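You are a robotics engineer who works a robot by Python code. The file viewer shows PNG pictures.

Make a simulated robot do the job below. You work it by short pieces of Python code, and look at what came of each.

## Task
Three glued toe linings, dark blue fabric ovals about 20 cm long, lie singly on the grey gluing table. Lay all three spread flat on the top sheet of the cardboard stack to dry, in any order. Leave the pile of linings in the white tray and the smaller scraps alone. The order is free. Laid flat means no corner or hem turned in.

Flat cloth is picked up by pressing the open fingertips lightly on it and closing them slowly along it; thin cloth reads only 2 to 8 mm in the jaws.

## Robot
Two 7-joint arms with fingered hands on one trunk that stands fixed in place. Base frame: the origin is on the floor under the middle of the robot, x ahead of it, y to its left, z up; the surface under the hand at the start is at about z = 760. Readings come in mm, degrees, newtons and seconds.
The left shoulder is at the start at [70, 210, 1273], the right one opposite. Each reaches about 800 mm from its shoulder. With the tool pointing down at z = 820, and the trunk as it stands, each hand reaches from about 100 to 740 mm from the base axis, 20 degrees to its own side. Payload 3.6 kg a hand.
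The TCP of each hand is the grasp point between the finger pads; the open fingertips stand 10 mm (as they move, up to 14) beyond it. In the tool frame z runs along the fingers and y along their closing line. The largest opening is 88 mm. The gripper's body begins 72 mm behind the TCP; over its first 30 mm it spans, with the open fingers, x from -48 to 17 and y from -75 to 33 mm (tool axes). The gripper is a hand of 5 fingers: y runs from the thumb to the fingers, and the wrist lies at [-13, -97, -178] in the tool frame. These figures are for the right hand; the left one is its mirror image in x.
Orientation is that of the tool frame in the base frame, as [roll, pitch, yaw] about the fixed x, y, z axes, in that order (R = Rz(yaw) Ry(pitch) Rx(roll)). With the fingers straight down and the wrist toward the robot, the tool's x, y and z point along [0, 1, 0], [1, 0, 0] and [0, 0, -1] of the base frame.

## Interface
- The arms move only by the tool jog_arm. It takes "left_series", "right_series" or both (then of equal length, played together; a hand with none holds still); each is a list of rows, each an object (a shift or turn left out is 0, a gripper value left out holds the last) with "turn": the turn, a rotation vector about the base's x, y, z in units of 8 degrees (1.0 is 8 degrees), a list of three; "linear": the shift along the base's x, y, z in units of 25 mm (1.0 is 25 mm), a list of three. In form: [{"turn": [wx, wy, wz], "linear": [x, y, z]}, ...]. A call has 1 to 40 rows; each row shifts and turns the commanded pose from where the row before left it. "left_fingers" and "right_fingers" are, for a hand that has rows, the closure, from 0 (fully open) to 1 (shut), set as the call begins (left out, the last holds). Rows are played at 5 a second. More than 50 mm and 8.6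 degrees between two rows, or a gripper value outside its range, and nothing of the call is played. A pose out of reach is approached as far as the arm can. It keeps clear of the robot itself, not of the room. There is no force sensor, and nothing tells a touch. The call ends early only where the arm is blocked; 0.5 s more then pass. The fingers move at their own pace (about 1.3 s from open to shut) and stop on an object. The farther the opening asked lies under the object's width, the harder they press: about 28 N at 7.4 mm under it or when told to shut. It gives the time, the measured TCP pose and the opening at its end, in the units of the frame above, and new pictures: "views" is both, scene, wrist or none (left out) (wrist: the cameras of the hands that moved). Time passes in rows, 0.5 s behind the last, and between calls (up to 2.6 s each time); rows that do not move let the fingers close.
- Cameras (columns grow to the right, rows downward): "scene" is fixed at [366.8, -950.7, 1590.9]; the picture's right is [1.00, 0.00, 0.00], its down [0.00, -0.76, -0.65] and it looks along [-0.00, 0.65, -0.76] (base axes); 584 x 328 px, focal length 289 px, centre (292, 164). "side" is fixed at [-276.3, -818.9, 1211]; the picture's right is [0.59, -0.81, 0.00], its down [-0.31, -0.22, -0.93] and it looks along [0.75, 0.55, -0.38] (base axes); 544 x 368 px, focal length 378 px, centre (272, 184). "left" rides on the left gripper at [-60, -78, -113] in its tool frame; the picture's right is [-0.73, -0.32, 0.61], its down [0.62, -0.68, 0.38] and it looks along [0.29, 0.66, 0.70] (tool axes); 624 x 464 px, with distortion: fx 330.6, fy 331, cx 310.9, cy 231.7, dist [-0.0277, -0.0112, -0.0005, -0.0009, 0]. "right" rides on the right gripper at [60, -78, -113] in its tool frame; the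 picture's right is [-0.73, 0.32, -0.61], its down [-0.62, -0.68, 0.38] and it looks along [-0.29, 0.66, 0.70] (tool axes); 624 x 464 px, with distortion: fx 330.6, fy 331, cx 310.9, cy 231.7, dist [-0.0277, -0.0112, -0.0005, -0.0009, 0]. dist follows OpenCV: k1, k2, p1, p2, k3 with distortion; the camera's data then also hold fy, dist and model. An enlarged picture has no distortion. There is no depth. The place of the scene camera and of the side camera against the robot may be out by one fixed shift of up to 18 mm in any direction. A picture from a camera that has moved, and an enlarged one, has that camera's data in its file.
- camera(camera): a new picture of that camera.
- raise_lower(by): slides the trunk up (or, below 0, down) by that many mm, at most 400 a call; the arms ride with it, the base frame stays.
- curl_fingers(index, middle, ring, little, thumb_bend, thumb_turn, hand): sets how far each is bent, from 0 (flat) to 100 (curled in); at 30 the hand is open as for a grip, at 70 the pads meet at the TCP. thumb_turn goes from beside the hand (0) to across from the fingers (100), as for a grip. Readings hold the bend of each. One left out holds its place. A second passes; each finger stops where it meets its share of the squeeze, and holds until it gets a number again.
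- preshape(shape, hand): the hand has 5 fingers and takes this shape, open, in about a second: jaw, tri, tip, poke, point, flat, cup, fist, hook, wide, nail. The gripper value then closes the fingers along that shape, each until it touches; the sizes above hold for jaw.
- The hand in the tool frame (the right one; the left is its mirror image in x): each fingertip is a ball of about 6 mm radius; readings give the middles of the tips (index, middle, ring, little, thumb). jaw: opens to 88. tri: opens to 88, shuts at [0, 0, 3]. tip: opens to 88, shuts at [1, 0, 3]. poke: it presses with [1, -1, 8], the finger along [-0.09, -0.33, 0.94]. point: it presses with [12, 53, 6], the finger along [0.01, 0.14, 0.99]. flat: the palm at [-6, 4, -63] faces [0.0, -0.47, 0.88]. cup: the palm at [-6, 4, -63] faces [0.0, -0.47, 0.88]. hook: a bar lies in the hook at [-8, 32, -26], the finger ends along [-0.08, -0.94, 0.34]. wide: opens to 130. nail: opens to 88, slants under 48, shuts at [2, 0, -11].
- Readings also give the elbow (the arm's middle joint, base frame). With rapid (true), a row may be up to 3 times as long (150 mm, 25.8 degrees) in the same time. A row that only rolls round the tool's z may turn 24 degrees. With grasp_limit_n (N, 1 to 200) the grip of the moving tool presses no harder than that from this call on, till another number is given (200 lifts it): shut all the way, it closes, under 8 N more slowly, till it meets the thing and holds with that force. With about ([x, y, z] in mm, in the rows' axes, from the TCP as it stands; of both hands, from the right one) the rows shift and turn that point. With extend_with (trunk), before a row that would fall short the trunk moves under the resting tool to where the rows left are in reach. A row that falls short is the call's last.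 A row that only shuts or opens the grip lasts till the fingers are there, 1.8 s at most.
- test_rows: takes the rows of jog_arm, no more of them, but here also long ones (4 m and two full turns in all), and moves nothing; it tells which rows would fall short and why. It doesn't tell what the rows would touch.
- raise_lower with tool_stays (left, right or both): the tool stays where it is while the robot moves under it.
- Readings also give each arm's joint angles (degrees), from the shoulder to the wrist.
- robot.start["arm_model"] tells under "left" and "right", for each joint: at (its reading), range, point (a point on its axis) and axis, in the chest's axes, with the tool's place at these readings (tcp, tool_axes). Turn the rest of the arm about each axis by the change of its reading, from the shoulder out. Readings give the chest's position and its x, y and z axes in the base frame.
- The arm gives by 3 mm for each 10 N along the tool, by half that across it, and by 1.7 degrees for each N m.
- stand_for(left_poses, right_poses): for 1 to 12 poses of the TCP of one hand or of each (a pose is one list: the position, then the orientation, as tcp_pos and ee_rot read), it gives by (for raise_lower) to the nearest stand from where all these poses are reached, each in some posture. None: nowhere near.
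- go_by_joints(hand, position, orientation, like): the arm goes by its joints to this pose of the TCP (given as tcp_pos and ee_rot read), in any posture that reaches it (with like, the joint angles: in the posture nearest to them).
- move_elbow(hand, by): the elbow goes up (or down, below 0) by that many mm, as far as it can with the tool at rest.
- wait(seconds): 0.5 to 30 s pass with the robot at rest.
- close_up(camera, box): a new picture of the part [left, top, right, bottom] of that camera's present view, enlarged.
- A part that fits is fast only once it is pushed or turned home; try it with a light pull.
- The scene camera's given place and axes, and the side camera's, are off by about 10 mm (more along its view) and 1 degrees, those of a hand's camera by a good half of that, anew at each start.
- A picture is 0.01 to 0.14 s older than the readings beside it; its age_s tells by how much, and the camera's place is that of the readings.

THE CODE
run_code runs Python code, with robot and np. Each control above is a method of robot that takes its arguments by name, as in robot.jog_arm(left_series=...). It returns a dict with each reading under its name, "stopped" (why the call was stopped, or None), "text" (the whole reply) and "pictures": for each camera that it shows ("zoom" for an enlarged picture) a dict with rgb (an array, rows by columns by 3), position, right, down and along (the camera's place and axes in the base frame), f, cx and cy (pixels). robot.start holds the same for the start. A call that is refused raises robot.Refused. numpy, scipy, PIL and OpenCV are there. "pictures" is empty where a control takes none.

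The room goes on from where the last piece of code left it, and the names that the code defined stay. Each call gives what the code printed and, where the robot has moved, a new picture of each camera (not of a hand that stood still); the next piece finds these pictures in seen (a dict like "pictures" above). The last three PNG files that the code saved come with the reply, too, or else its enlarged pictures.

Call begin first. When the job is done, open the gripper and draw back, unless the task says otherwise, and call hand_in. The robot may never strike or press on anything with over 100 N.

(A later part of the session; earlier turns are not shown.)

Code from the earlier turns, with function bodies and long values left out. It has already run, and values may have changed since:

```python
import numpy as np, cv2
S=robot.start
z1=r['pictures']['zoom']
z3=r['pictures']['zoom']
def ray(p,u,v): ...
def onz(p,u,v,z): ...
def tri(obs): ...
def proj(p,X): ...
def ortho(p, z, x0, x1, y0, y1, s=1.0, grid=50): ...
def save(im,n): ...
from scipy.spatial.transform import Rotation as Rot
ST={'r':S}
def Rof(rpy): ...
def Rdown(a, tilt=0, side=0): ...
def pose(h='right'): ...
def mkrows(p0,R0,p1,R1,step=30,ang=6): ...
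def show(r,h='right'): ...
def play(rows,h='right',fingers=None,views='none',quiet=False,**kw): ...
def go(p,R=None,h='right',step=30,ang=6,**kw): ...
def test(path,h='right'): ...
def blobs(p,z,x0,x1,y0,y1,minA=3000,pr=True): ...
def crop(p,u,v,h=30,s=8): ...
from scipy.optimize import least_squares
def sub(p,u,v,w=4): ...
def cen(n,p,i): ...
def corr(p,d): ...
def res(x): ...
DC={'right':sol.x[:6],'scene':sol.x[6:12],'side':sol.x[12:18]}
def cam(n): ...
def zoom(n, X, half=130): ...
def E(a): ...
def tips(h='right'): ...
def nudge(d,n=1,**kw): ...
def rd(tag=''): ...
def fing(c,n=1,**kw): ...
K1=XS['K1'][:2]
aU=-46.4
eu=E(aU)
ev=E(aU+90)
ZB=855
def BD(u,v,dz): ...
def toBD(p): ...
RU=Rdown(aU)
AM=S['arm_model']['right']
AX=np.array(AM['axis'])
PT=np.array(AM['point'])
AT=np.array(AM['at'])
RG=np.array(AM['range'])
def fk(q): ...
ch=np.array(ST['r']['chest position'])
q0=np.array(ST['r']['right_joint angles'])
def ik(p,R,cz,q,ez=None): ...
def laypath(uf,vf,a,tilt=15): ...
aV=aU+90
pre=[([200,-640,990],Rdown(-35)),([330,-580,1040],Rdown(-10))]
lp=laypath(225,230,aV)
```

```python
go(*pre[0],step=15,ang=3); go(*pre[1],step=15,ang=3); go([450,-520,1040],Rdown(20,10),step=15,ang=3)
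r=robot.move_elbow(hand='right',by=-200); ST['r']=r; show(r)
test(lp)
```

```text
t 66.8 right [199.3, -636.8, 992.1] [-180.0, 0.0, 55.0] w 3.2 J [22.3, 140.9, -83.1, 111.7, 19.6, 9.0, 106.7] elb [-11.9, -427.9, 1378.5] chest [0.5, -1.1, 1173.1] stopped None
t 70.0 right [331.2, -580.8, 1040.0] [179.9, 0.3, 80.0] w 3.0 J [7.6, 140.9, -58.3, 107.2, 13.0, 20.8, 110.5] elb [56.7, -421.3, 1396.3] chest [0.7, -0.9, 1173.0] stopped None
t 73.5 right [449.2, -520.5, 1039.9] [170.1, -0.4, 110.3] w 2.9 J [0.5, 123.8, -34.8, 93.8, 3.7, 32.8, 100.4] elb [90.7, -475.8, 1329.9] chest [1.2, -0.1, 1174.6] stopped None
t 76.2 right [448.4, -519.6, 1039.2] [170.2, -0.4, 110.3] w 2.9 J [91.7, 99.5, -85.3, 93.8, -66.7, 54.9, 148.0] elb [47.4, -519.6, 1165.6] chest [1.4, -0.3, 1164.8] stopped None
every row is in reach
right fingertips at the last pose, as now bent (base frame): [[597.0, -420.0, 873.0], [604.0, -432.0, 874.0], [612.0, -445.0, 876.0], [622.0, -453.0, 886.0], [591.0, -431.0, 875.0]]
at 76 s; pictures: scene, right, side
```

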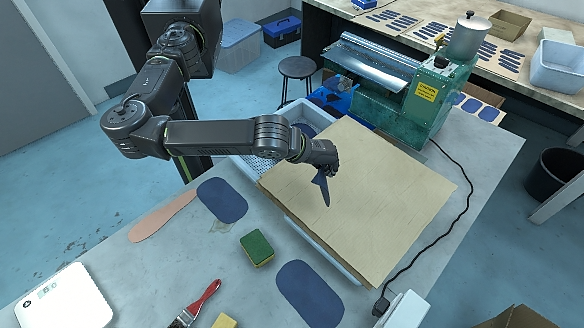

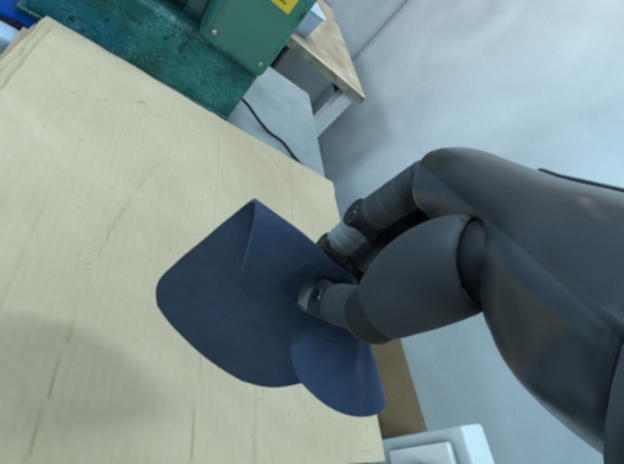

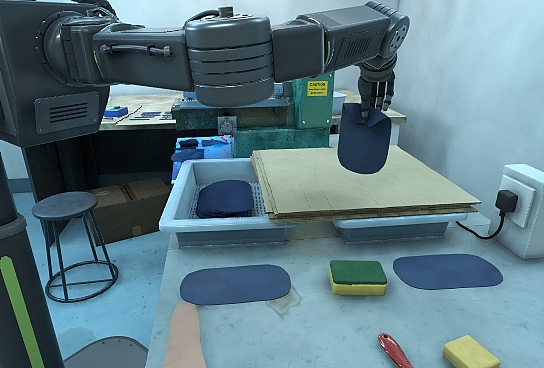

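```python
lp=laypath(228,225,aV)
go(*lp[0],step=15,ang=3)
go(*lp[1],step=8,ang=3)
p,_=pose()
save(zoom('scene',p+[0,0,-70],220)['rgb'],'t.png'); save(zoom('side',p+[0,0,-70],170)['rgb'],'s.png')
```

```text
t 81.1 right [695.7, -335.9, 1023.4] [165.1, 0.2, 133.2] w 2.9 J [84.3, 44.5, -78.0, 43.7, -57.8, 57.7, 123.8] elb [308.0, -403.0, 1164.3] chest [2.8, -0.3, 1181.9] stopped None
t 82.5 right [693.7, -338.9, 1002.9] [165.1, 0.1, 133.9] w 2.9 J [81.5, 43.9, -75.3, 42.3, -58.5, 58.0, 121.4] elb [309.8, -403.0, 1148.8] chest [4.8, 0.2, 1178.9] stopped None
at 82 s; pictures: scene, right, side, t.png, s.png
```

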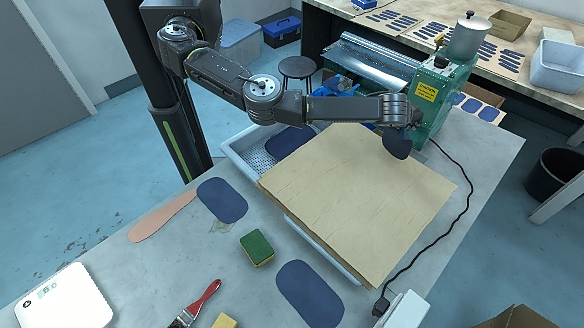

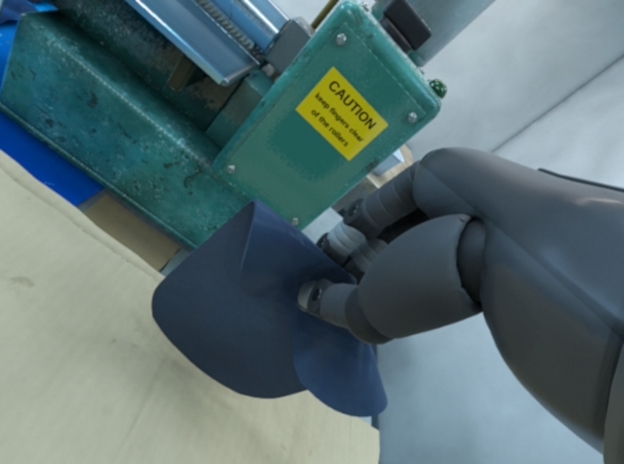

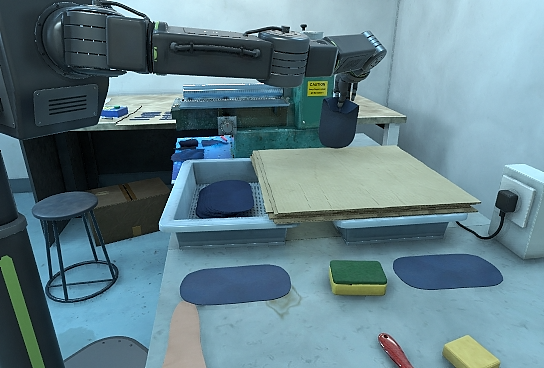

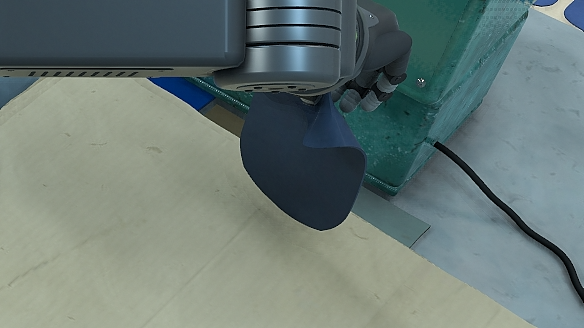

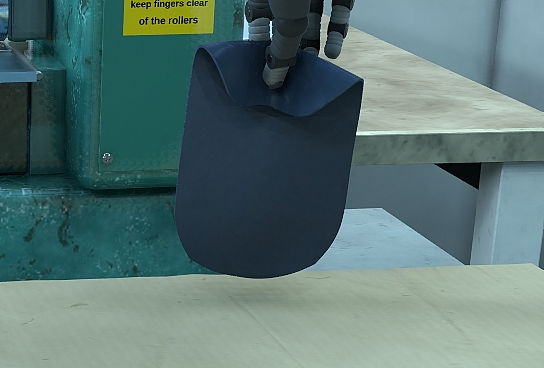

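```python
def follow(path,step=8,ang=2,**kw):
    p0,R0=pose();rows=[]
    for p,R in path:
        rows+=mkrows(p0,R0,p,R,step,ang);p0=np.array(p,float);R0=R
    return play(rows,**kw)
follow(lp[2:6])
p,_=pose()
save(zoom('scene',p+[20,20,-30],170)['rgb'],'t.png'); save(zoom('side',p+[0,0,-20],130)['rgb'],'s.png')
```

```text
t 87.2 right [614.3, -414.9, 900.1] [174.3, -0.3, 133.5] w 2.9 J [70.4, 56.0, -76.8, 51.8, -58.5, 56.0, 116.7] elb [256.3, -451.8, 1120.4] chest [4.4, -0.1, 1178.9] stopped None
at 87 s; pictures: scene, right, side, t.png, s.png
```

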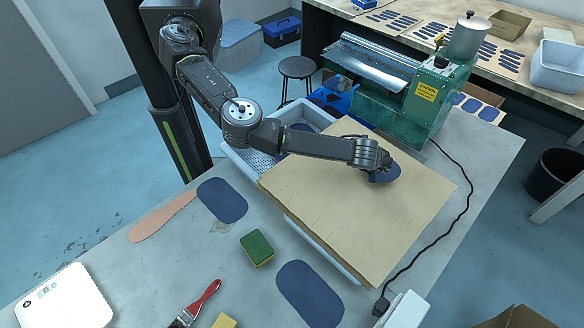

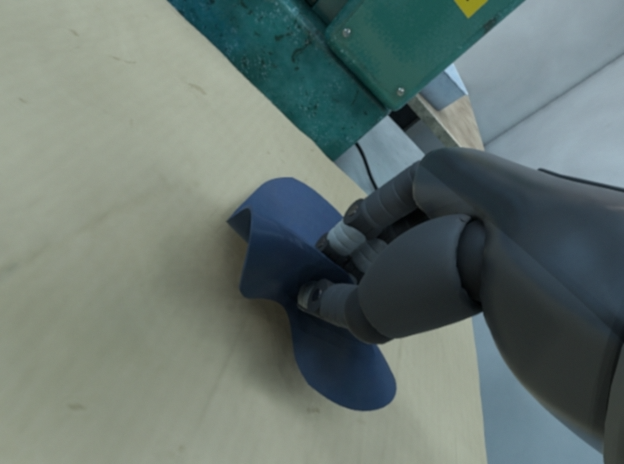

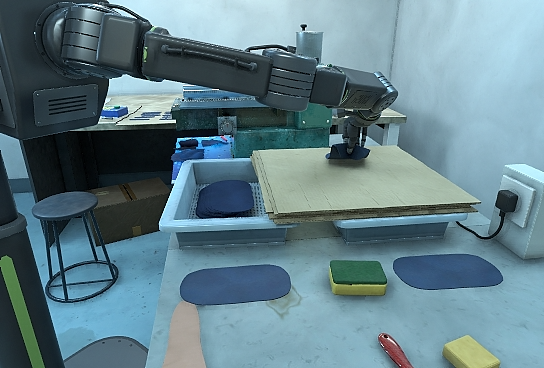

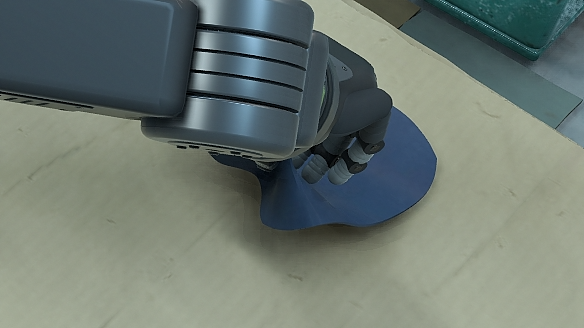

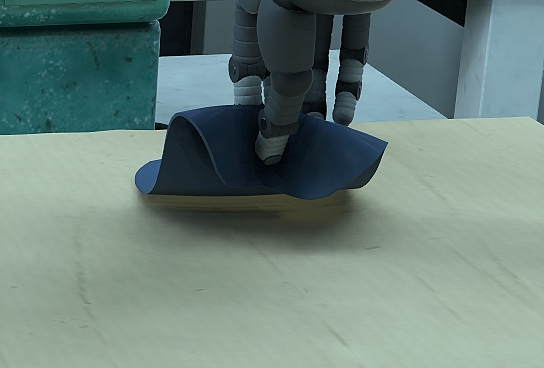

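```python
Rv=Rdown(aV)
follow([(BD(228,222,34),Rv),(BD(228,226,17),Rv)],step=5)
rd()
p,_=pose()
save(zoom('scene',p+[20,20,-10],170)['rgb'],'t.png'); save(zoom('side',p+[0,0,0],110)['rgb'],'s.png')
```

```text
t 89.8 right [592.8, -432.4, 873.8] [-179.8, 0.3, 133.5] w 2.9 J [69.2, 57.6, -79.3, 53.1, -61.9, 55.8, 117.9] elb [250.1, -453.2, 1116.6] chest [4.4, 0.0, 1178.9] stopped None
 [592.8, -432.4, 873.8] [-179.8, 0.3, 133.5] 2.9 [69.0, 71.0, 71.0, 71.0, 69.0, 100.0] tipz [870.7 871.9 874.1 883.7 872.9]
at 90 s; pictures: scene, right, side, t.png, s.png
```

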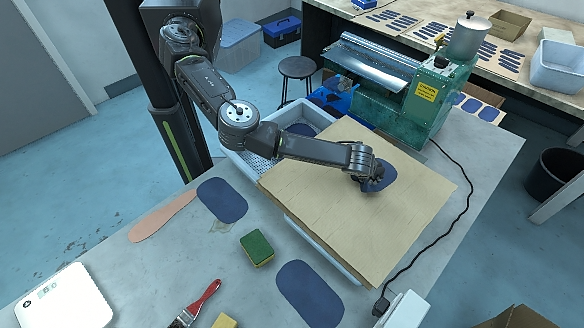

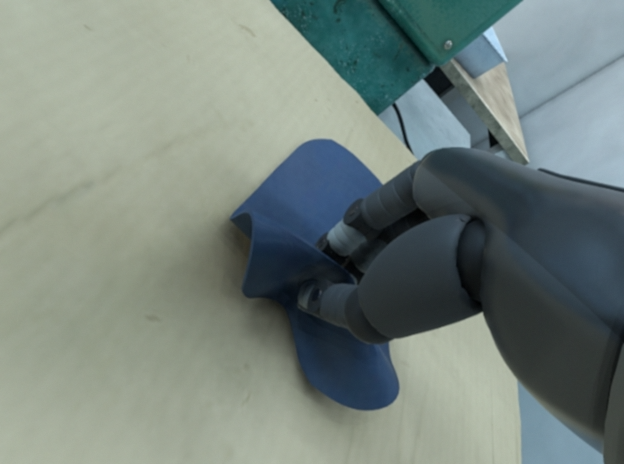

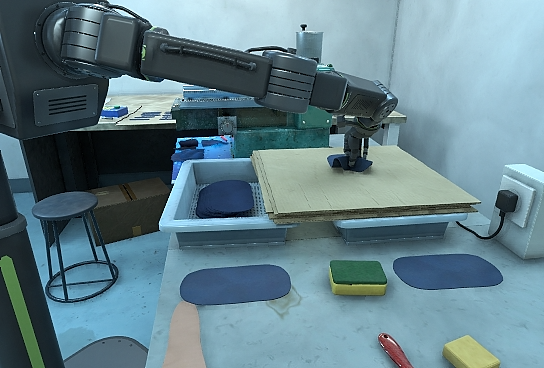

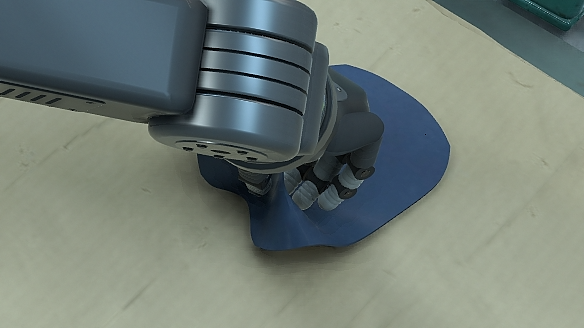

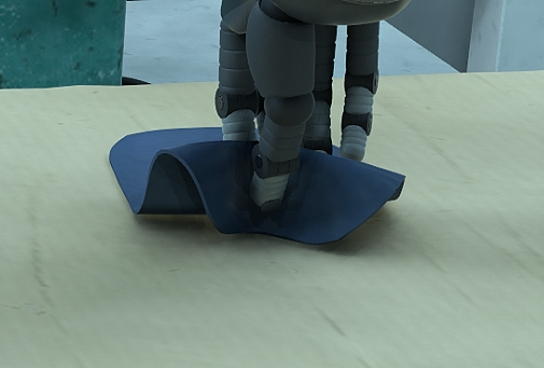

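```python
for i in range(3):
    nudge([0,0,-2]);rd()
ims=[]
for c in [0.85,0.7,0.55,0.4]:
    fing(c,2);rd(c)
    if c in (0.7,0.4): ims.append(zoom('side',p,110)['rgb'])
save(np.vstack(ims),'s.png'); save(zoom('scene',p+[20,20,-10],170)['rgb'],'t.png')
```

```text
[594.3, -430.9, 870.4] [-179.8, 0.3, 133.5] 2.9 [69.0, 71.0, 71.0, 71.0, 69.0, 100.0] tipz [867.3 868.5 870.7 880.3 869.5]
 [593.9, -431.6, 869.5] [-179.8, 0.3, 133.5] 2.9 [69.0, 71.0, 71.0, 71.0, 69.0, 100.0] tipz [866.4 867.6 869.8 879.4 868.6]
 [595.8, -431.2, 867.8] [-179.8, 0.3, 133.5] 2.9 [69.0, 71.0, 71.0, 71.0, 69.0, 100.0] tipz [864.7 865.9 868.1 877.7 866.9]
0.85 [595.8, -431.4, 867.4] [-179.8, 0.3, 133.5] 13.4 [64.0, 64.0, 64.0, 64.0, 64.0, 100.0] tipz [864.7 864.5 867.  877.8 864.4]
0.7 [594.7, -431.6, 867.4] [-179.8, 0.3, 133.5] 27.0 [58.0, 58.0, 58.0, 58.0, 59.0, 100.0] tipz [864.5 864.4 867.3 877.8 866. ]
0.55 [594.7, -431.6, 867.4] [-179.8, 0.3, 133.5] 39.5 [52.0, 52.0, 52.0, 53.0, 52.0, 100.0] tipz [864.5 864.7 867.8 877.8 864.3]
0.4 [594.7, -431.6, 867.4] [-179.8, 0.3, 133.5] 51.5 [46.0, 46.0, 46.0, 46.0, 47.0, 100.0] tipz [864.4 864.  866.8 878.1 864. ]
at 96 s; pictures: scene, right, side, s.png, t.png
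```

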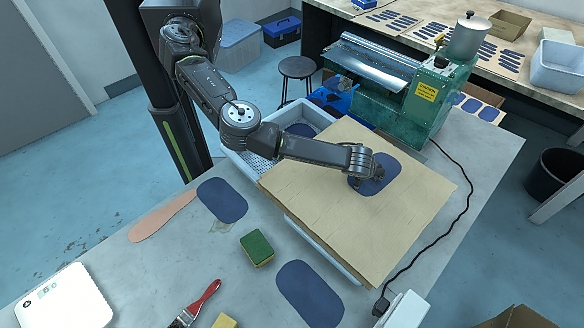

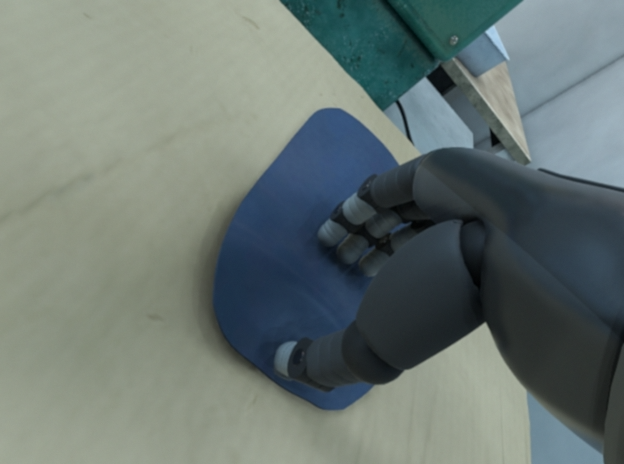

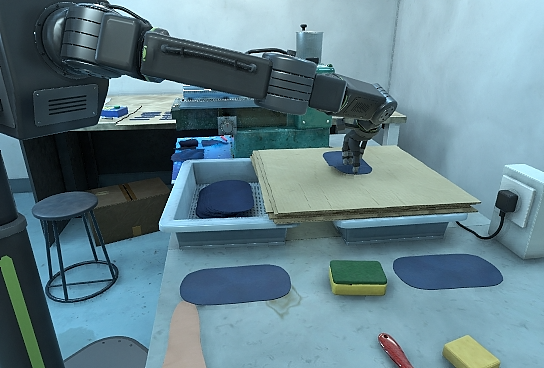

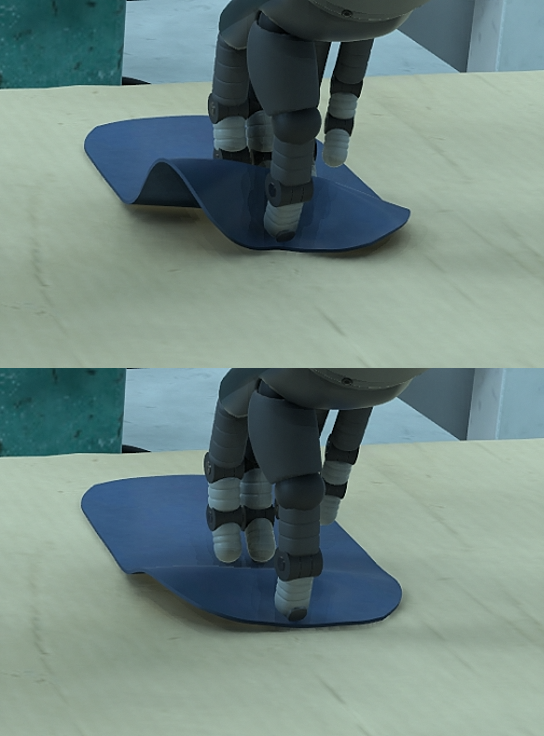

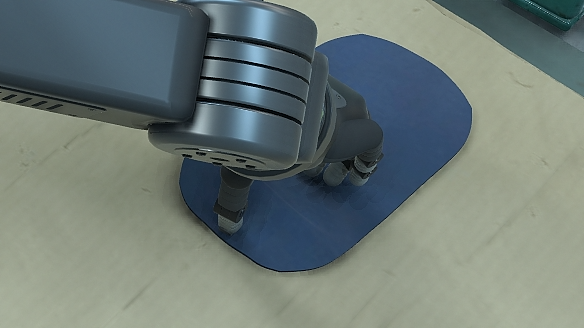

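```python
fing(0.32,2);rd();fing(0.24,2);rd()
s1=zoom('side',p,110)['rgb']
nudge([0,0,30],5)
go(BD(170,150,130),Rdown(aV-15),step=20,ang=4)
s2=zoom('side',BD(228,280,0),130)['rgb']
save(np.vstack([s1,s2]),'s.png'); save(zoom('scene',BD(228,280,0),200)['rgb'],'t.png')
```

```text
[594.7, -431.6, 867.4] [-179.8, 0.3, 133.5] 59.0 [44.0, 43.0, 43.0, 44.0, 43.0, 99.0] tipz [864.  865.  867.7 878.5 864.5]
 [594.7, -431.6, 867.4] [-179.8, 0.3, 133.5] 65.1 [40.0, 40.0, 40.0, 39.0, 40.0, 99.0] tipz [863.7 864.1 867.1 880.2 864. ]
t 101.5 right [498.9, -443.8, 984.2] [-179.8, -0.1, 118.9] w 65.1 J [77.7, 84.9, -79.3, 92.9, -75.8, 54.4, 153.9] elb [124.9, -513.0, 1171.6] chest [2.2, -0.6, 1177.9] stopped None
at 102 s; pictures: scene, right, side, s.png, t.png
```

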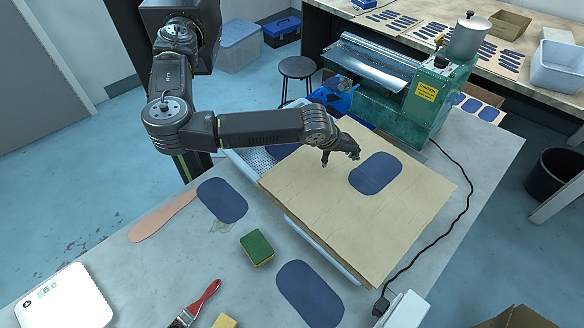

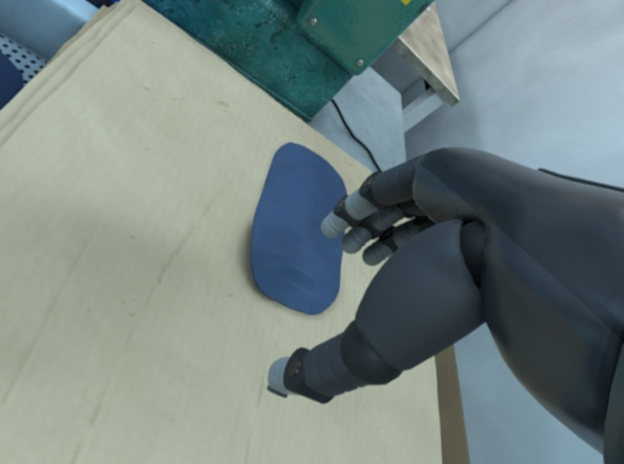

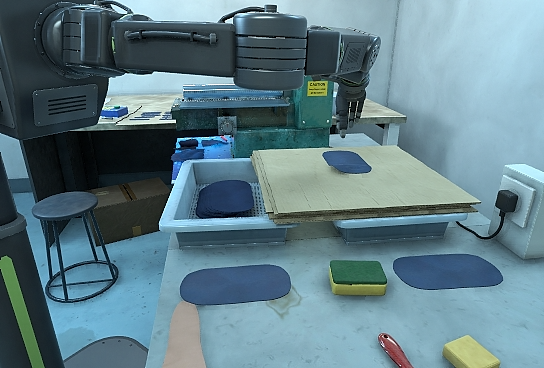

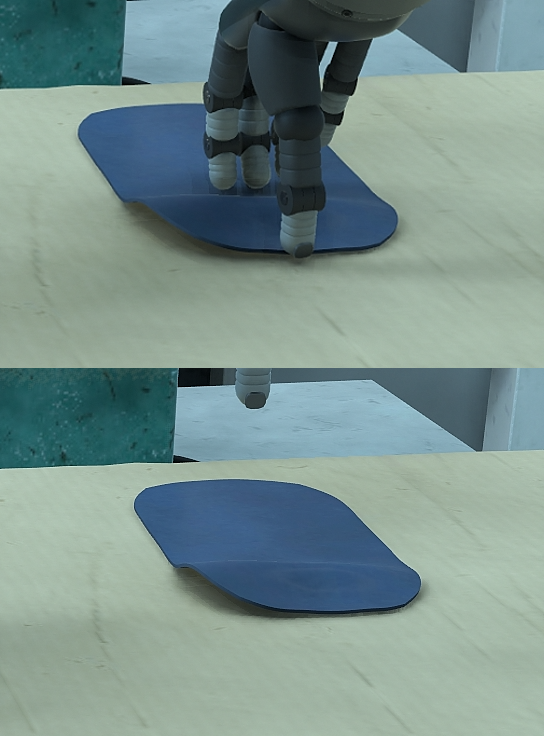

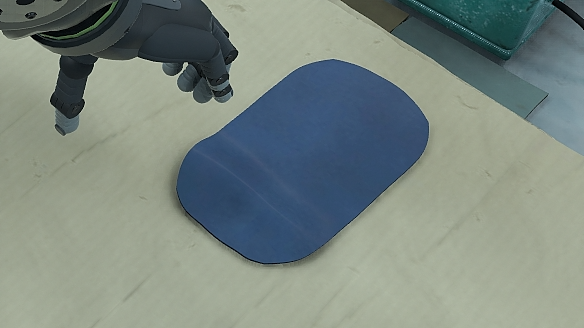

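```python
r=robot.wait(seconds=8); ST['r']=r
zs=zoom('side',BD(228,250,0),90); zc=zoom('scene',BD(228,280,0),200); zr=zoom('right',BD(228,260,0),130)
def orthoBD(p,z=2,u0=-20,u1=460,v0=-20,v1=450,s=1.5,grid=50):
    # picture: right = +u, up = +v
    us=np.arange(u0,u1,1/s);vs=np.arange(v1,v0,-1/s);U,W=np.meshgrid(us,vs)
    P=np.c_[K1+U.reshape(-1,1)*eu+W.reshape(-1,1)*ev,np.full(U.size,ZB+z)]
    uv=proj(p,P);c=P-p['position'];uv[c@p['along']<0.45*np.linalg.norm(c,axis=1)]=-100
    im=cv2.remap(np.ascontiguousarray(p['rgb']),uv[:,0].reshape(U.shape).astype(np.float32),uv[:,1].reshape(U.shape).astype(np.float32),cv2.INTER_CUBIC)
    if grid:
      for u in range(int(np.ceil(u0/grid))*grid,int(u1),grid):
        for v in range(int(np.ceil(v0/grid))*grid,int(v1),grid):
            cv2.drawMarker(im,(int((u-u0)*s),int((v1-v)*s)),(255,0,0),cv2.MARKER_CROSS,5,1)
            cv2.putText(im,str(v),(0,int((v1-v)*s)+4),0,0.35,(255,255,0),1)
        cv2.putText(im,str(u),(int((u-u0)*s)-10,12),0,0.35,(255,255,0),1)
    return im
save(np.hstack([orthoBD(z,2,140,320,150,410,2,20) for z in (zs,zc,zr)]),'o.png')
save(zs['rgb'],'s.png'); save(zr['rgb'],'r.png')
```

```text
at 110 s; pictures: scene, side, o.png, s.png, r.png
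```

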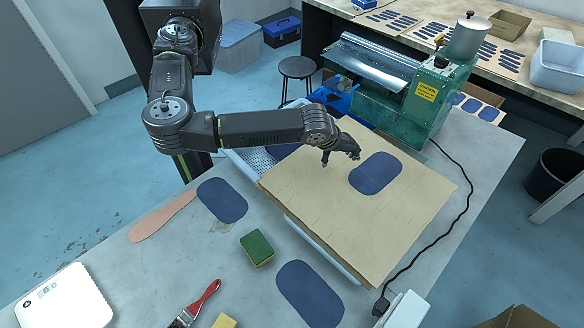

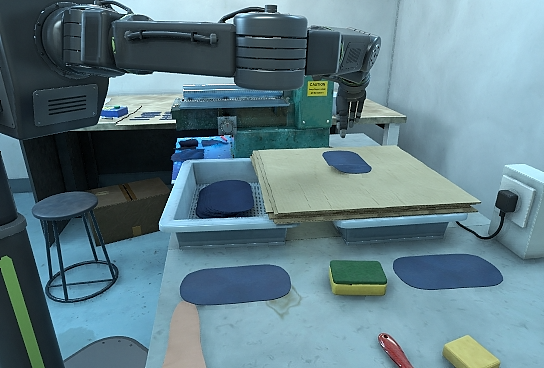

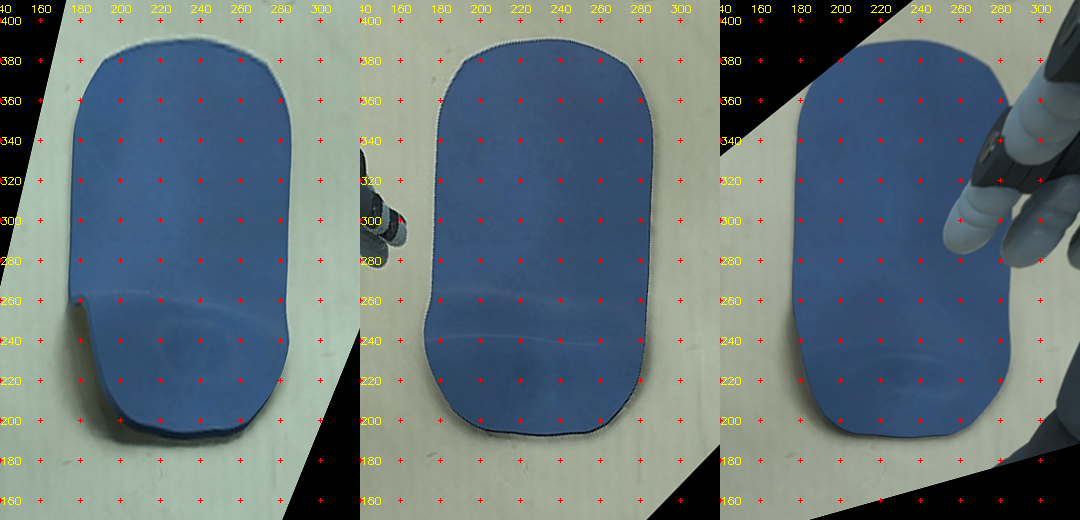

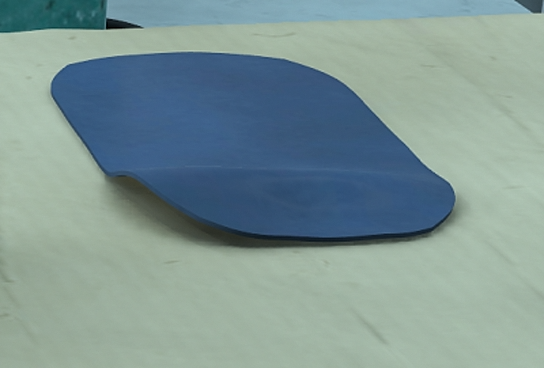

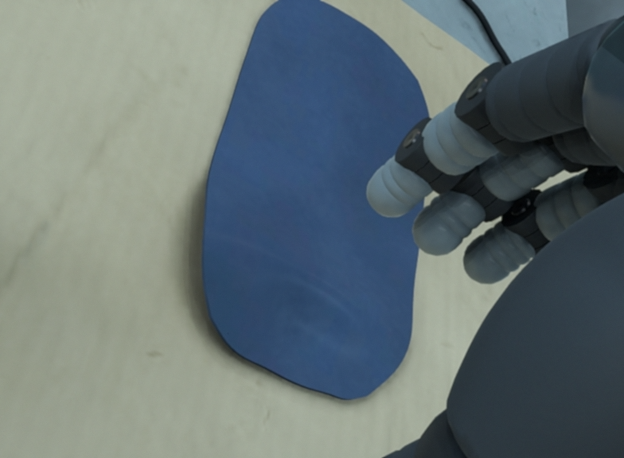

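```python
go(BD(196,199,45),Rv,step=20,ang=4)
go(BD(196,199,16),Rv,step=6); rd()
for i in range(5):
    nudge([0,0,-2]);rd()
    if i>=2 and ST['r']['right_tcp_pos'][2]-(ZB+16-2*(i+1))>2.5: break
s1=zoom('side',BD(228,250,0),90)['rgb']
robot.wait(seconds=1)
nudge([0,0,30],5)
s2=zoom('side',BD(228,250,0),90)['rgb']
save(np.vstack([s1,s2]),'s.png')
```

```text
t 111.3 right [553.1, -429.9, 900.5] [180.0, -0.1, 133.4] w 65.1 J [69.7, 68.5, -79.6, 70.5, -64.3, 54.1, 125.9] elb [202.3, -484.2, 1138.8] chest [2.4, -0.5, 1178.0] stopped None
t 112.8 right [550.5, -429.6, 872.0] [180.0, -0.1, 133.4] w 65.1 J [66.1, 67.2, -79.7, 68.6, -62.8, 51.0, 123.0] elb [203.4, -480.8, 1125.2] chest [2.6, -0.6, 1178.0] stopped None
 [550.5, -429.6, 872.0] [180.0, -0.1, 133.4] 65.1 [40.0, 40.0, 40.0, 39.0, 40.0, 99.0] tipz [868.5 868.8 871.7 884.7 868.5]
 [550.6, -428.6, 869.5] [180.0, -0.1, 133.4] 65.1 [40.0, 40.0, 40.0, 39.0, 40.0, 99.0] tipz [866.  866.3 869.2 882.2 866. ]
 [550.7, -430.0, 868.3] [180.0, -0.1, 133.4] 65.1 [40.0, 40.0, 40.0, 39.0, 40.0, 99.0] tipz [864.8 865.1 868.  881.  864.8]
 [549.5, -429.8, 866.8] [179.9, 0.0, 133.4] 65.1 [40.0, 40.0, 40.0, 39.0, 40.0, 99.0] tipz [863.4 863.7 866.6 879.7 863.2]
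 [549.9, -428.6, 863.7] [179.3, 0.1, 133.5] 65.8 [40.0, 40.0, 40.0, 39.0, 40.0, 99.0] tipz [860.7 861.3 863.9 877.1 859.7]
 [550.2, -428.7, 863.7] [179.2, 0.2, 133.7] 65.5 [40.0, 40.0, 40.0, 39.0, 40.0, 99.0] tipz [860.7 861.2 864.  877.2 859.6]
at 118 s; pictures: scene, right, side, s.png
```

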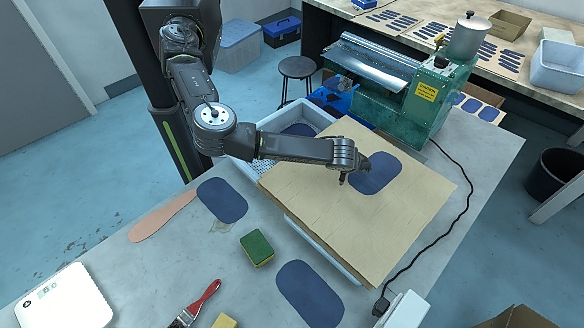

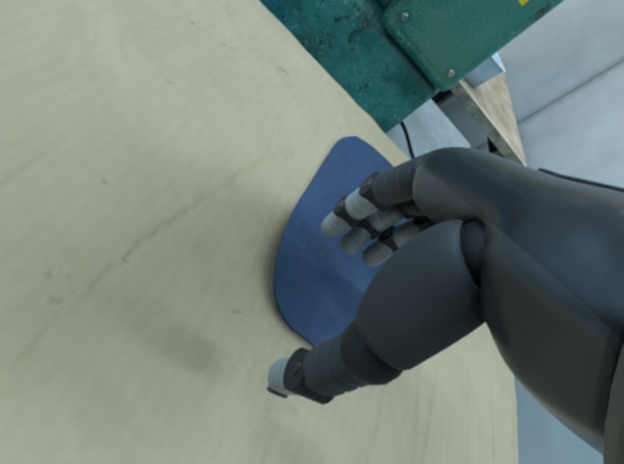

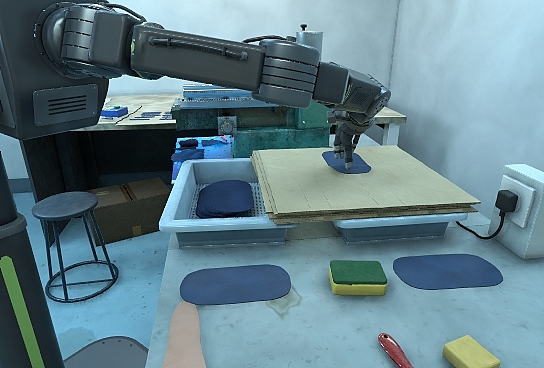

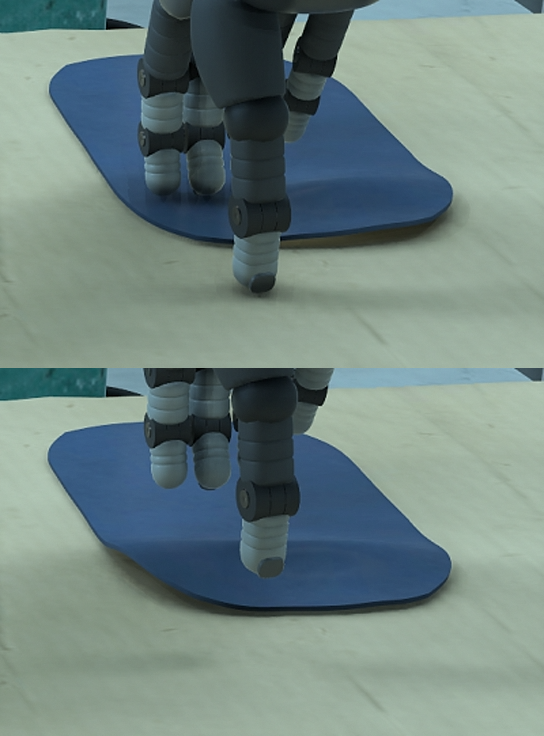

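```python
def press(u,v,R=Rv,hold=3,dz=7.0):
    go(BD(u,v,32),R,step=15,quiet=True)
    go(BD(u,v,15),R,step=6,quiet=True)
    go(BD(u,v,dz),R,step=2,quiet=True); rd('press')
    r=robot.wait(seconds=hold); ST['r']=r
    nudge([0,0,26],4)
for u in (252,224,192): press(u,199)
go(BD(150,150,90),Rv,step=20)
zs=zoom('side',BD(228,250,0),90); zc=zoom('scene',BD(228,280,0),200); zr=zoom('right',BD(228,260,0),130)
save(np.hstack([orthoBD(z,0,140,320,150,410,2,20) for z in (zs,zc,zr)]),'o.png')
save(zs['rgb'],'s.png')
```

```text
press [592.3, -468.7, 865.2] [179.4, 0.3, 133.2] 65.6 [40.0, 40.0, 40.0, 39.0, 40.0, 99.0] tipz [862.1 862.9 865.4 878.6 861.3]
press [570.3, -448.0, 865.0] [179.6, 0.2, 133.7] 65.6 [40.0, 40.0, 40.0, 39.0, 40.0, 99.0] tipz [862.5 863.  865.1 878.2 861.2]
press [548.8, -426.8, 864.9] [-179.9, -0.2, 133.3] 65.7 [40.0, 40.0, 40.0, 39.0, 40.0, 99.0] tipz [862.  861.4 864.4 877.5 861.5]
t 143.6 right [484.3, -427.9, 943.9] [180.0, 0.1, 133.4] w 66.1 J [71.3, 83.7, -79.2, 91.2, -66.4, 53.7, 134.0] elb [131.6, -511.5, 1164.0] chest [2.7, -1.1, 1178.8] stopped None
at 144 s; pictures: scene, right, side, o.png, s.png
```

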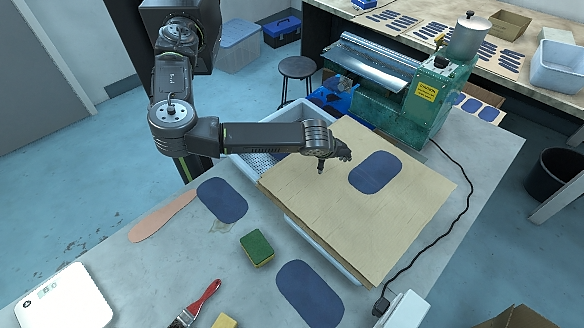

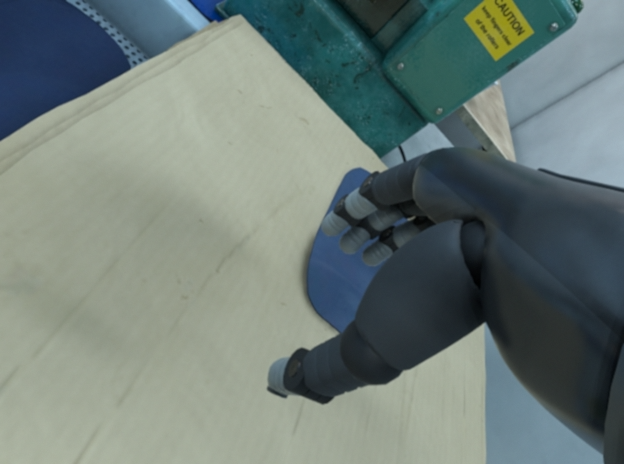

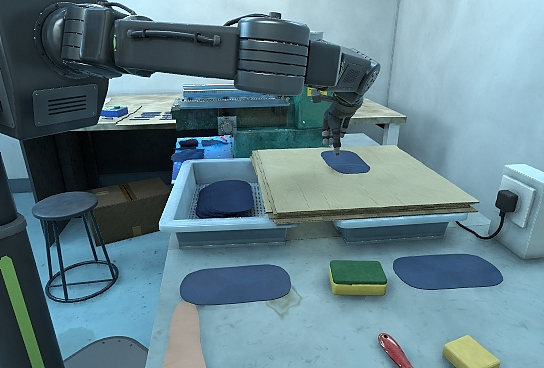

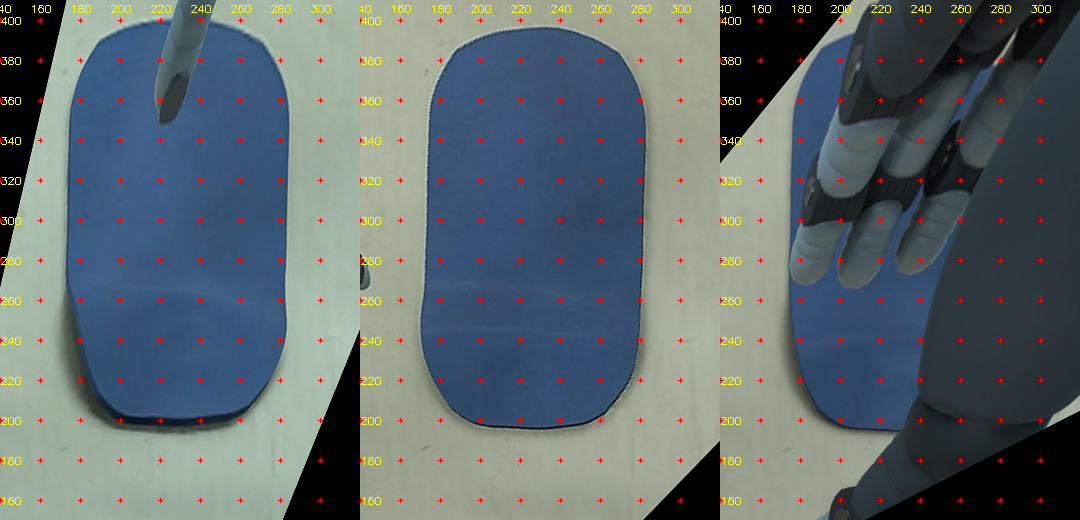

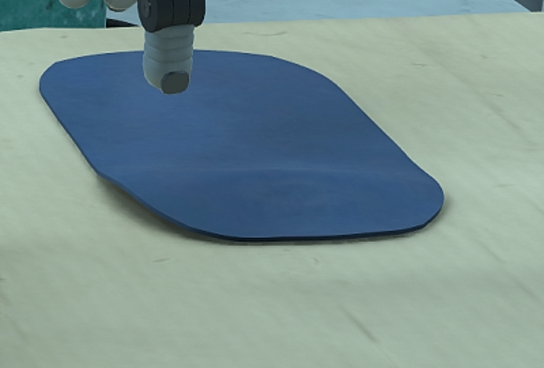

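```python
def board():
    z=robot.close_up(camera='scene',box=[210,80,480,300])['pictures']['zoom']
    return z
zb=board()
a=orthoBD(corr(z3,DC['scene']),0,-40,480,-40,470,1.0);b=orthoBD(corr(zb,DC['scene']),0,-40,480,-40,470,1.0)
save(np.hstack([a,b]),'o.png')
print('table');blobs(corr(z1,DC['scene']),762,-50,600,-880,-280)
print('board');blobs(corr(zb,DC['scene']),856,250,900,-760,-120)
cA=np.array([142.,-424]);aA=-45.7
gA=cA-(103-47)*E(aA);print(gA)
pA=[([380,-520,980],Rdown(10)),([220,-520,940],Rdown(-25)),([*gA,860],Rdown(aA)),([*gA,768],Rdown(aA))]
test(pA)
```

```text
table
  c [ 416.6 -726.1] th -46.0 A 19642 L 205 W 111
  c [ 119.1 -587.6] th -46.8 A 19788 L 204 W 108
  c [ 139.9 -425.2] th -45.5 A 19790 L 204 W 109
board
  c [ 393.6 -722.7] th -18.5 A 8540 L 153 W 96
  c [ 642.3 -384.7] th 41.8 A 18908 L 197 W 107
[ 102.88874402 -383.92120691]
right hand would fall short: row 5, 6, 7 (row 5: joint 4 at its end (1 is at the shoulder); short by 32.0 mm and 3.0 degrees; another posture of the arm reaches the last pose; with extend_with the robot looks for a place from which the rows are in reach)
right fingertips at the last pose, as now bent (base frame): [[135.0, -410.0, 765.0], [124.0, -419.0, 764.0], [115.0, -430.0, 768.0], [106.0, -439.0, 780.0], [75.0, -356.0, 765.0]]
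at 144 s; pictures: scene, side, o.png
```

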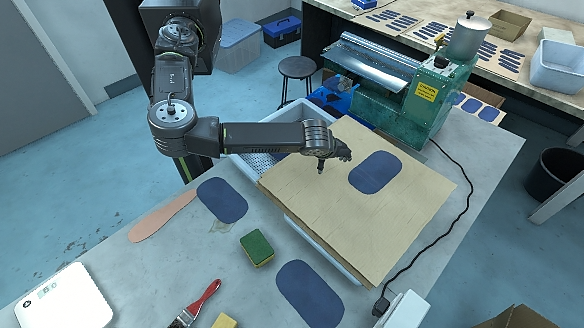

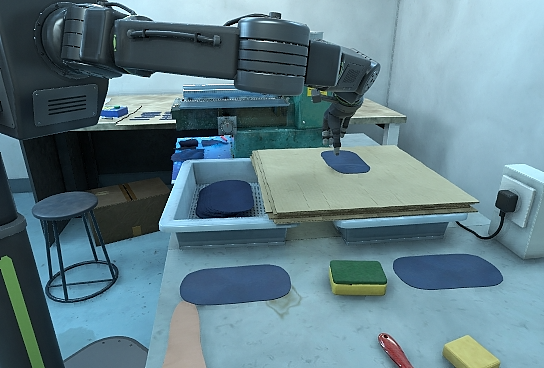

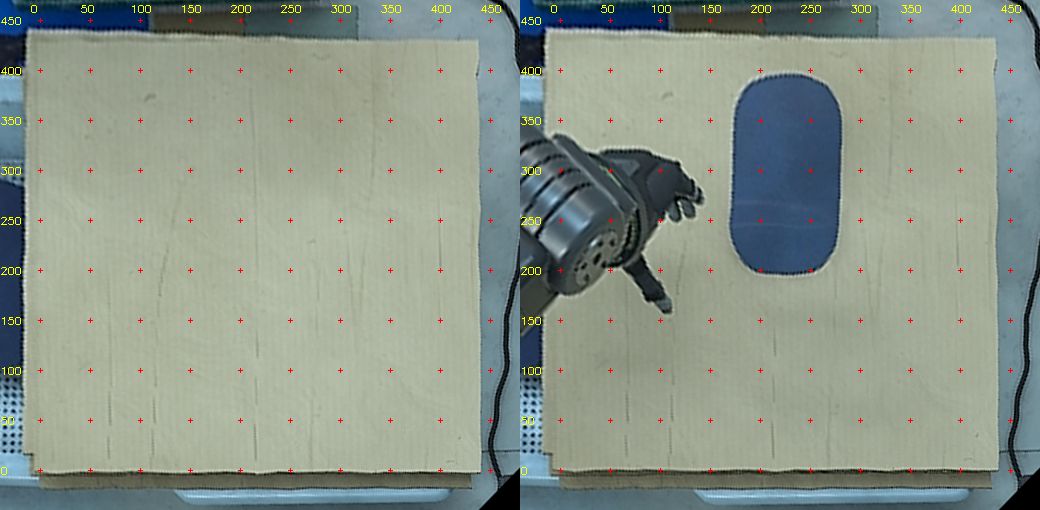

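```python
go([400,-520,990],Rdown(15))
r=robot.raise_lower(by=100,tool_stays='right'); ST['r']=r; show(r)
r=robot.move_elbow(hand='right',by=130); ST['r']=r; show(r)
pA=[([220,-520,940],Rdown(-25)),([*gA,860],Rdown(aA)),([*gA,768],Rdown(aA))]
back=[([*gA,860],Rdown(aA)),([170,-470,950],Rdown(-35)),([240,-540,1030],Rdown(-15)),([380,-480,1040],Rdown(20,10))]
test(pA+back+laypath(88,225,aV))
```

```text
t 145.3 right [402.1, -521.5, 991.4] [179.7, 0.3, 105.2] w 66.1 J [72.4, 105.3, -78.0, 101.9, -72.2, 49.0, 155.5] elb [19.2, -512.2, 1199.1] chest [1.9, -0.4, 1175.2] stopped None
t 147.3 right [401.8, -521.2, 991.0] [179.7, 0.2, 105.3] w 66.1 J [72.3, 100.5, -95.7, 98.0, -70.1, 32.3, 148.4] elb [41.0, -513.1, 1286.1] chest [2.2, -0.4, 1277.2] stopped None
t 149.9 right [401.3, -522.9, 991.1] [179.8, 0.2, 105.1] w 66.1 J [-18.1, 117.3, -35.7, 97.9, 22.4, 17.2, 77.4] elb [131.9, -491.4, 1393.1] chest [1.5, -0.4, 1278.6] stopped None
every row is in reach
right fingertips at the last pose, as now bent (base frame): [[522.0, -301.0, 872.0], [531.0, -312.0, 871.0], [541.0, -321.0, 875.0], [551.0, -330.0, 887.0], [468.0, -360.0, 872.0]]
at 150 s; pictures: scene, right, left, side
```

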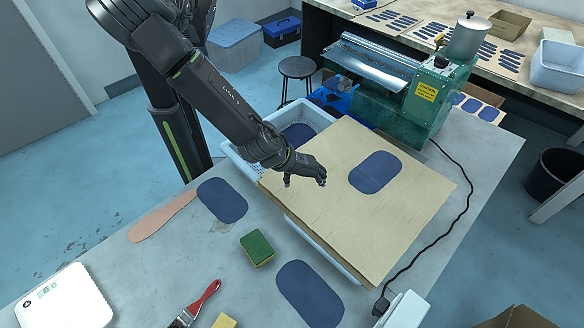

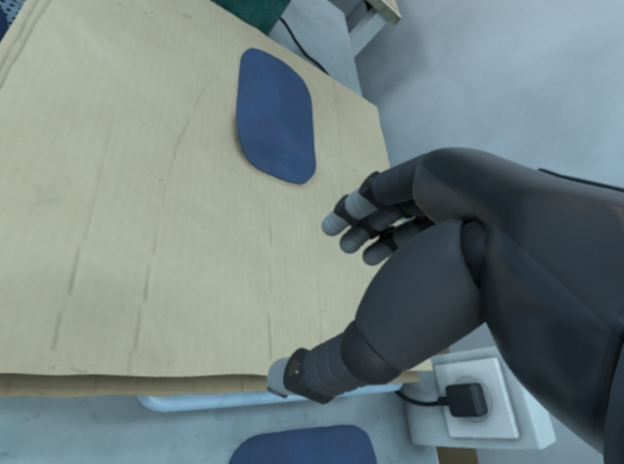

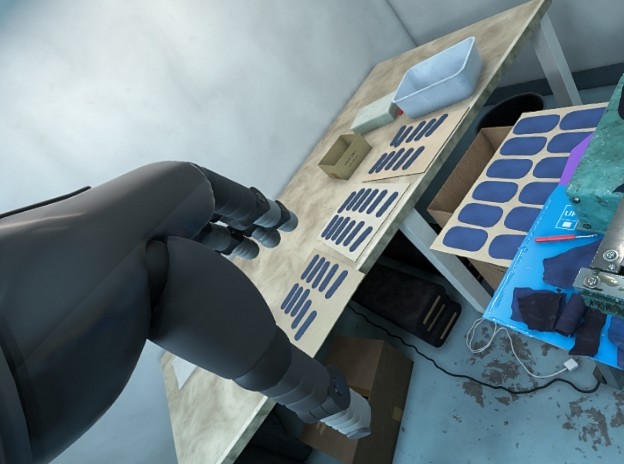

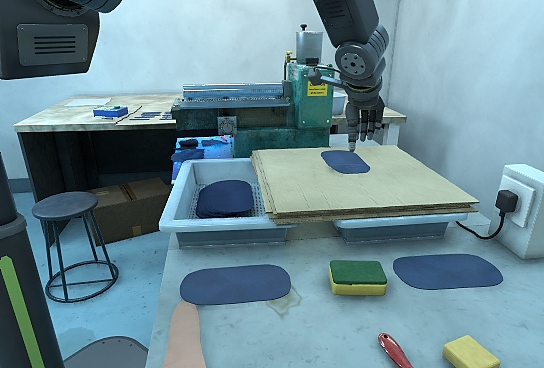

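```python
gA=cA-(103-46)*E(aA)
follow([([250,-530,970],Rdown(-20)),([150,-450,920],Rdown(-38)),([*gA,860],Rdown(aA))],step=25,ang=5,fingers=0.35,grasp_limit_n=8)
go([*gA,800],Rdown(aA),step=15)
r=go([*gA,785],Rdown(aA),step=6,views='wrist')
w=corr(r['pictures']['right'],DC['right']); print(tips())
im=ortho(w,762,0,260,-540,-300,2.0,20)
for t in tips(): cv2.circle(im,(int((t[0]-0)*2),int((-300-t[1])*2)),12,(255,255,0),1)
save(im,'o.png'); save(zoom('side',[*gA,790],150)['rgb'],'s.png')
```

```text
t 155.2 right [101.3, -382.0, 857.2] [179.9, -0.1, 44.6] w 59.7 J [46.6, 89.1, -147.7, 137.0, -34.9, -81.2, 155.2] elb [67.5, -518.5, 1250.7] chest [0.7, 0.5, 1281.4] stopped None
t 156.6 right [103.4, -383.7, 804.0] [179.9, 0.0, 44.2] w 59.7 J [15.9, 80.5, -116.4, 126.7, -31.9, -80.3, 158.3] elb [78.1, -510.5, 1201.7] chest [1.5, -0.2, 1277.5] stopped None
t 157.8 right [100.4, -385.1, 785.0] [179.9, 0.0, 44.2] w 59.7 J [11.4, 78.1, -111.9, 123.0, -31.9, -79.4, 159.0] elb [75.5, -505.4, 1187.5] chest [1.6, -0.4, 1277.2] stopped None
[[ 127.8 -405.6  781.1]
 [ 118.9 -417.3  781.2]
 [ 107.9 -425.8  785.1]
 [ 100.4 -435.   795. ]
 [  75.9 -359.   782.1]]
at 158 s; pictures: scene, right, side, o.png, s.png
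```

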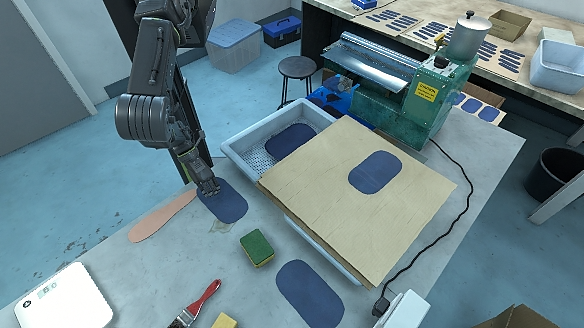

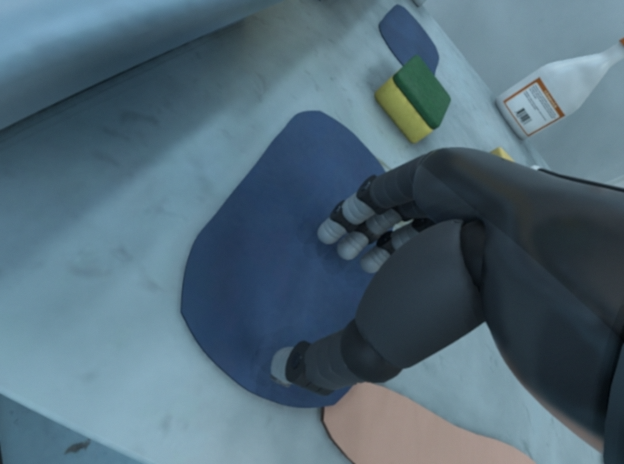

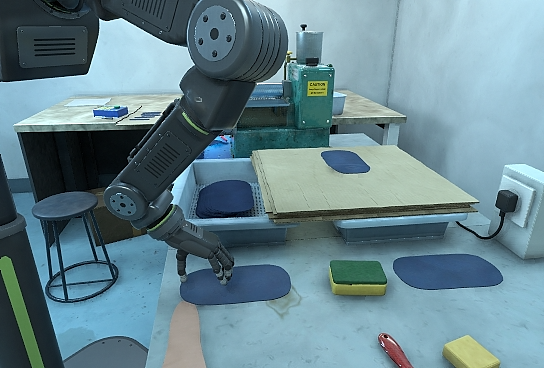

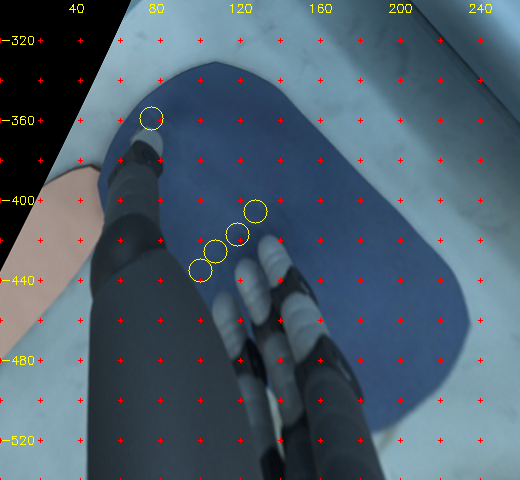

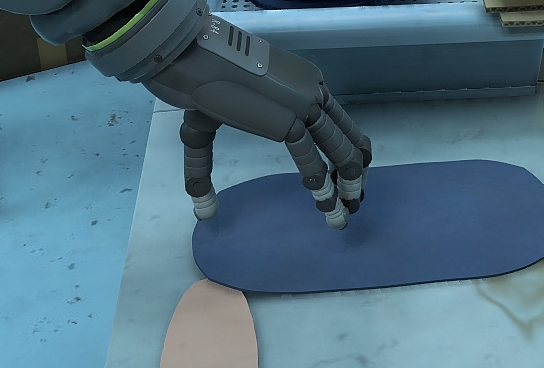

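```python
test([([*gA,768],Rdown(aA))]+back)
nudge([1.5,1,-8],3);rd(777)
for i in range(4):
    nudge([0,0,-2]);rd(775-2*i)
```

```text
every row is in reach
right fingertips at the last pose, as now bent (base frame): [[411.0, -462.0, 1041.0], [417.0, -475.0, 1041.0], [421.0, -488.0, 1045.0], [425.0, -499.0, 1055.0], [349.0, -490.0, 1030.0]]
777 [103.6, -382.9, 775.9] [179.9, 0.0, 44.2] 59.7 [44.0, 43.0, 44.0, 45.0, 43.0, 99.0] tipz [772.  772.1 776.  785.9 773. ]
775 [102.4, -382.0, 773.4] [179.9, 0.0, 44.2] 59.7 [44.0, 43.0, 44.0, 45.0, 43.0, 99.0] tipz [769.5 769.6 773.5 783.4 770.5]
773 [103.4, -383.1, 771.1] [179.9, 0.0, 44.2] 59.7 [44.0, 43.0, 44.0, 45.0, 43.0, 99.0] tipz [767.2 767.3 771.2 781.1 768.2]
771 [103.9, -382.7, 771.6] [179.8, 0.0, 44.2] 43.8 [49.0, 48.0, 51.0, 51.0, 48.0, 100.0] tipz [767.6 769.  771.2 779.8 768. ]
769 [104.3, -383.1, 771.5] [179.8, -0.1, 44.1] 34.6 [53.0, 54.0, 59.0, 59.0, 54.0, 100.0] tipz [767.4 769.6 771.6 781.2 767.9]
at 162 s; pictures: scene, right, side
```

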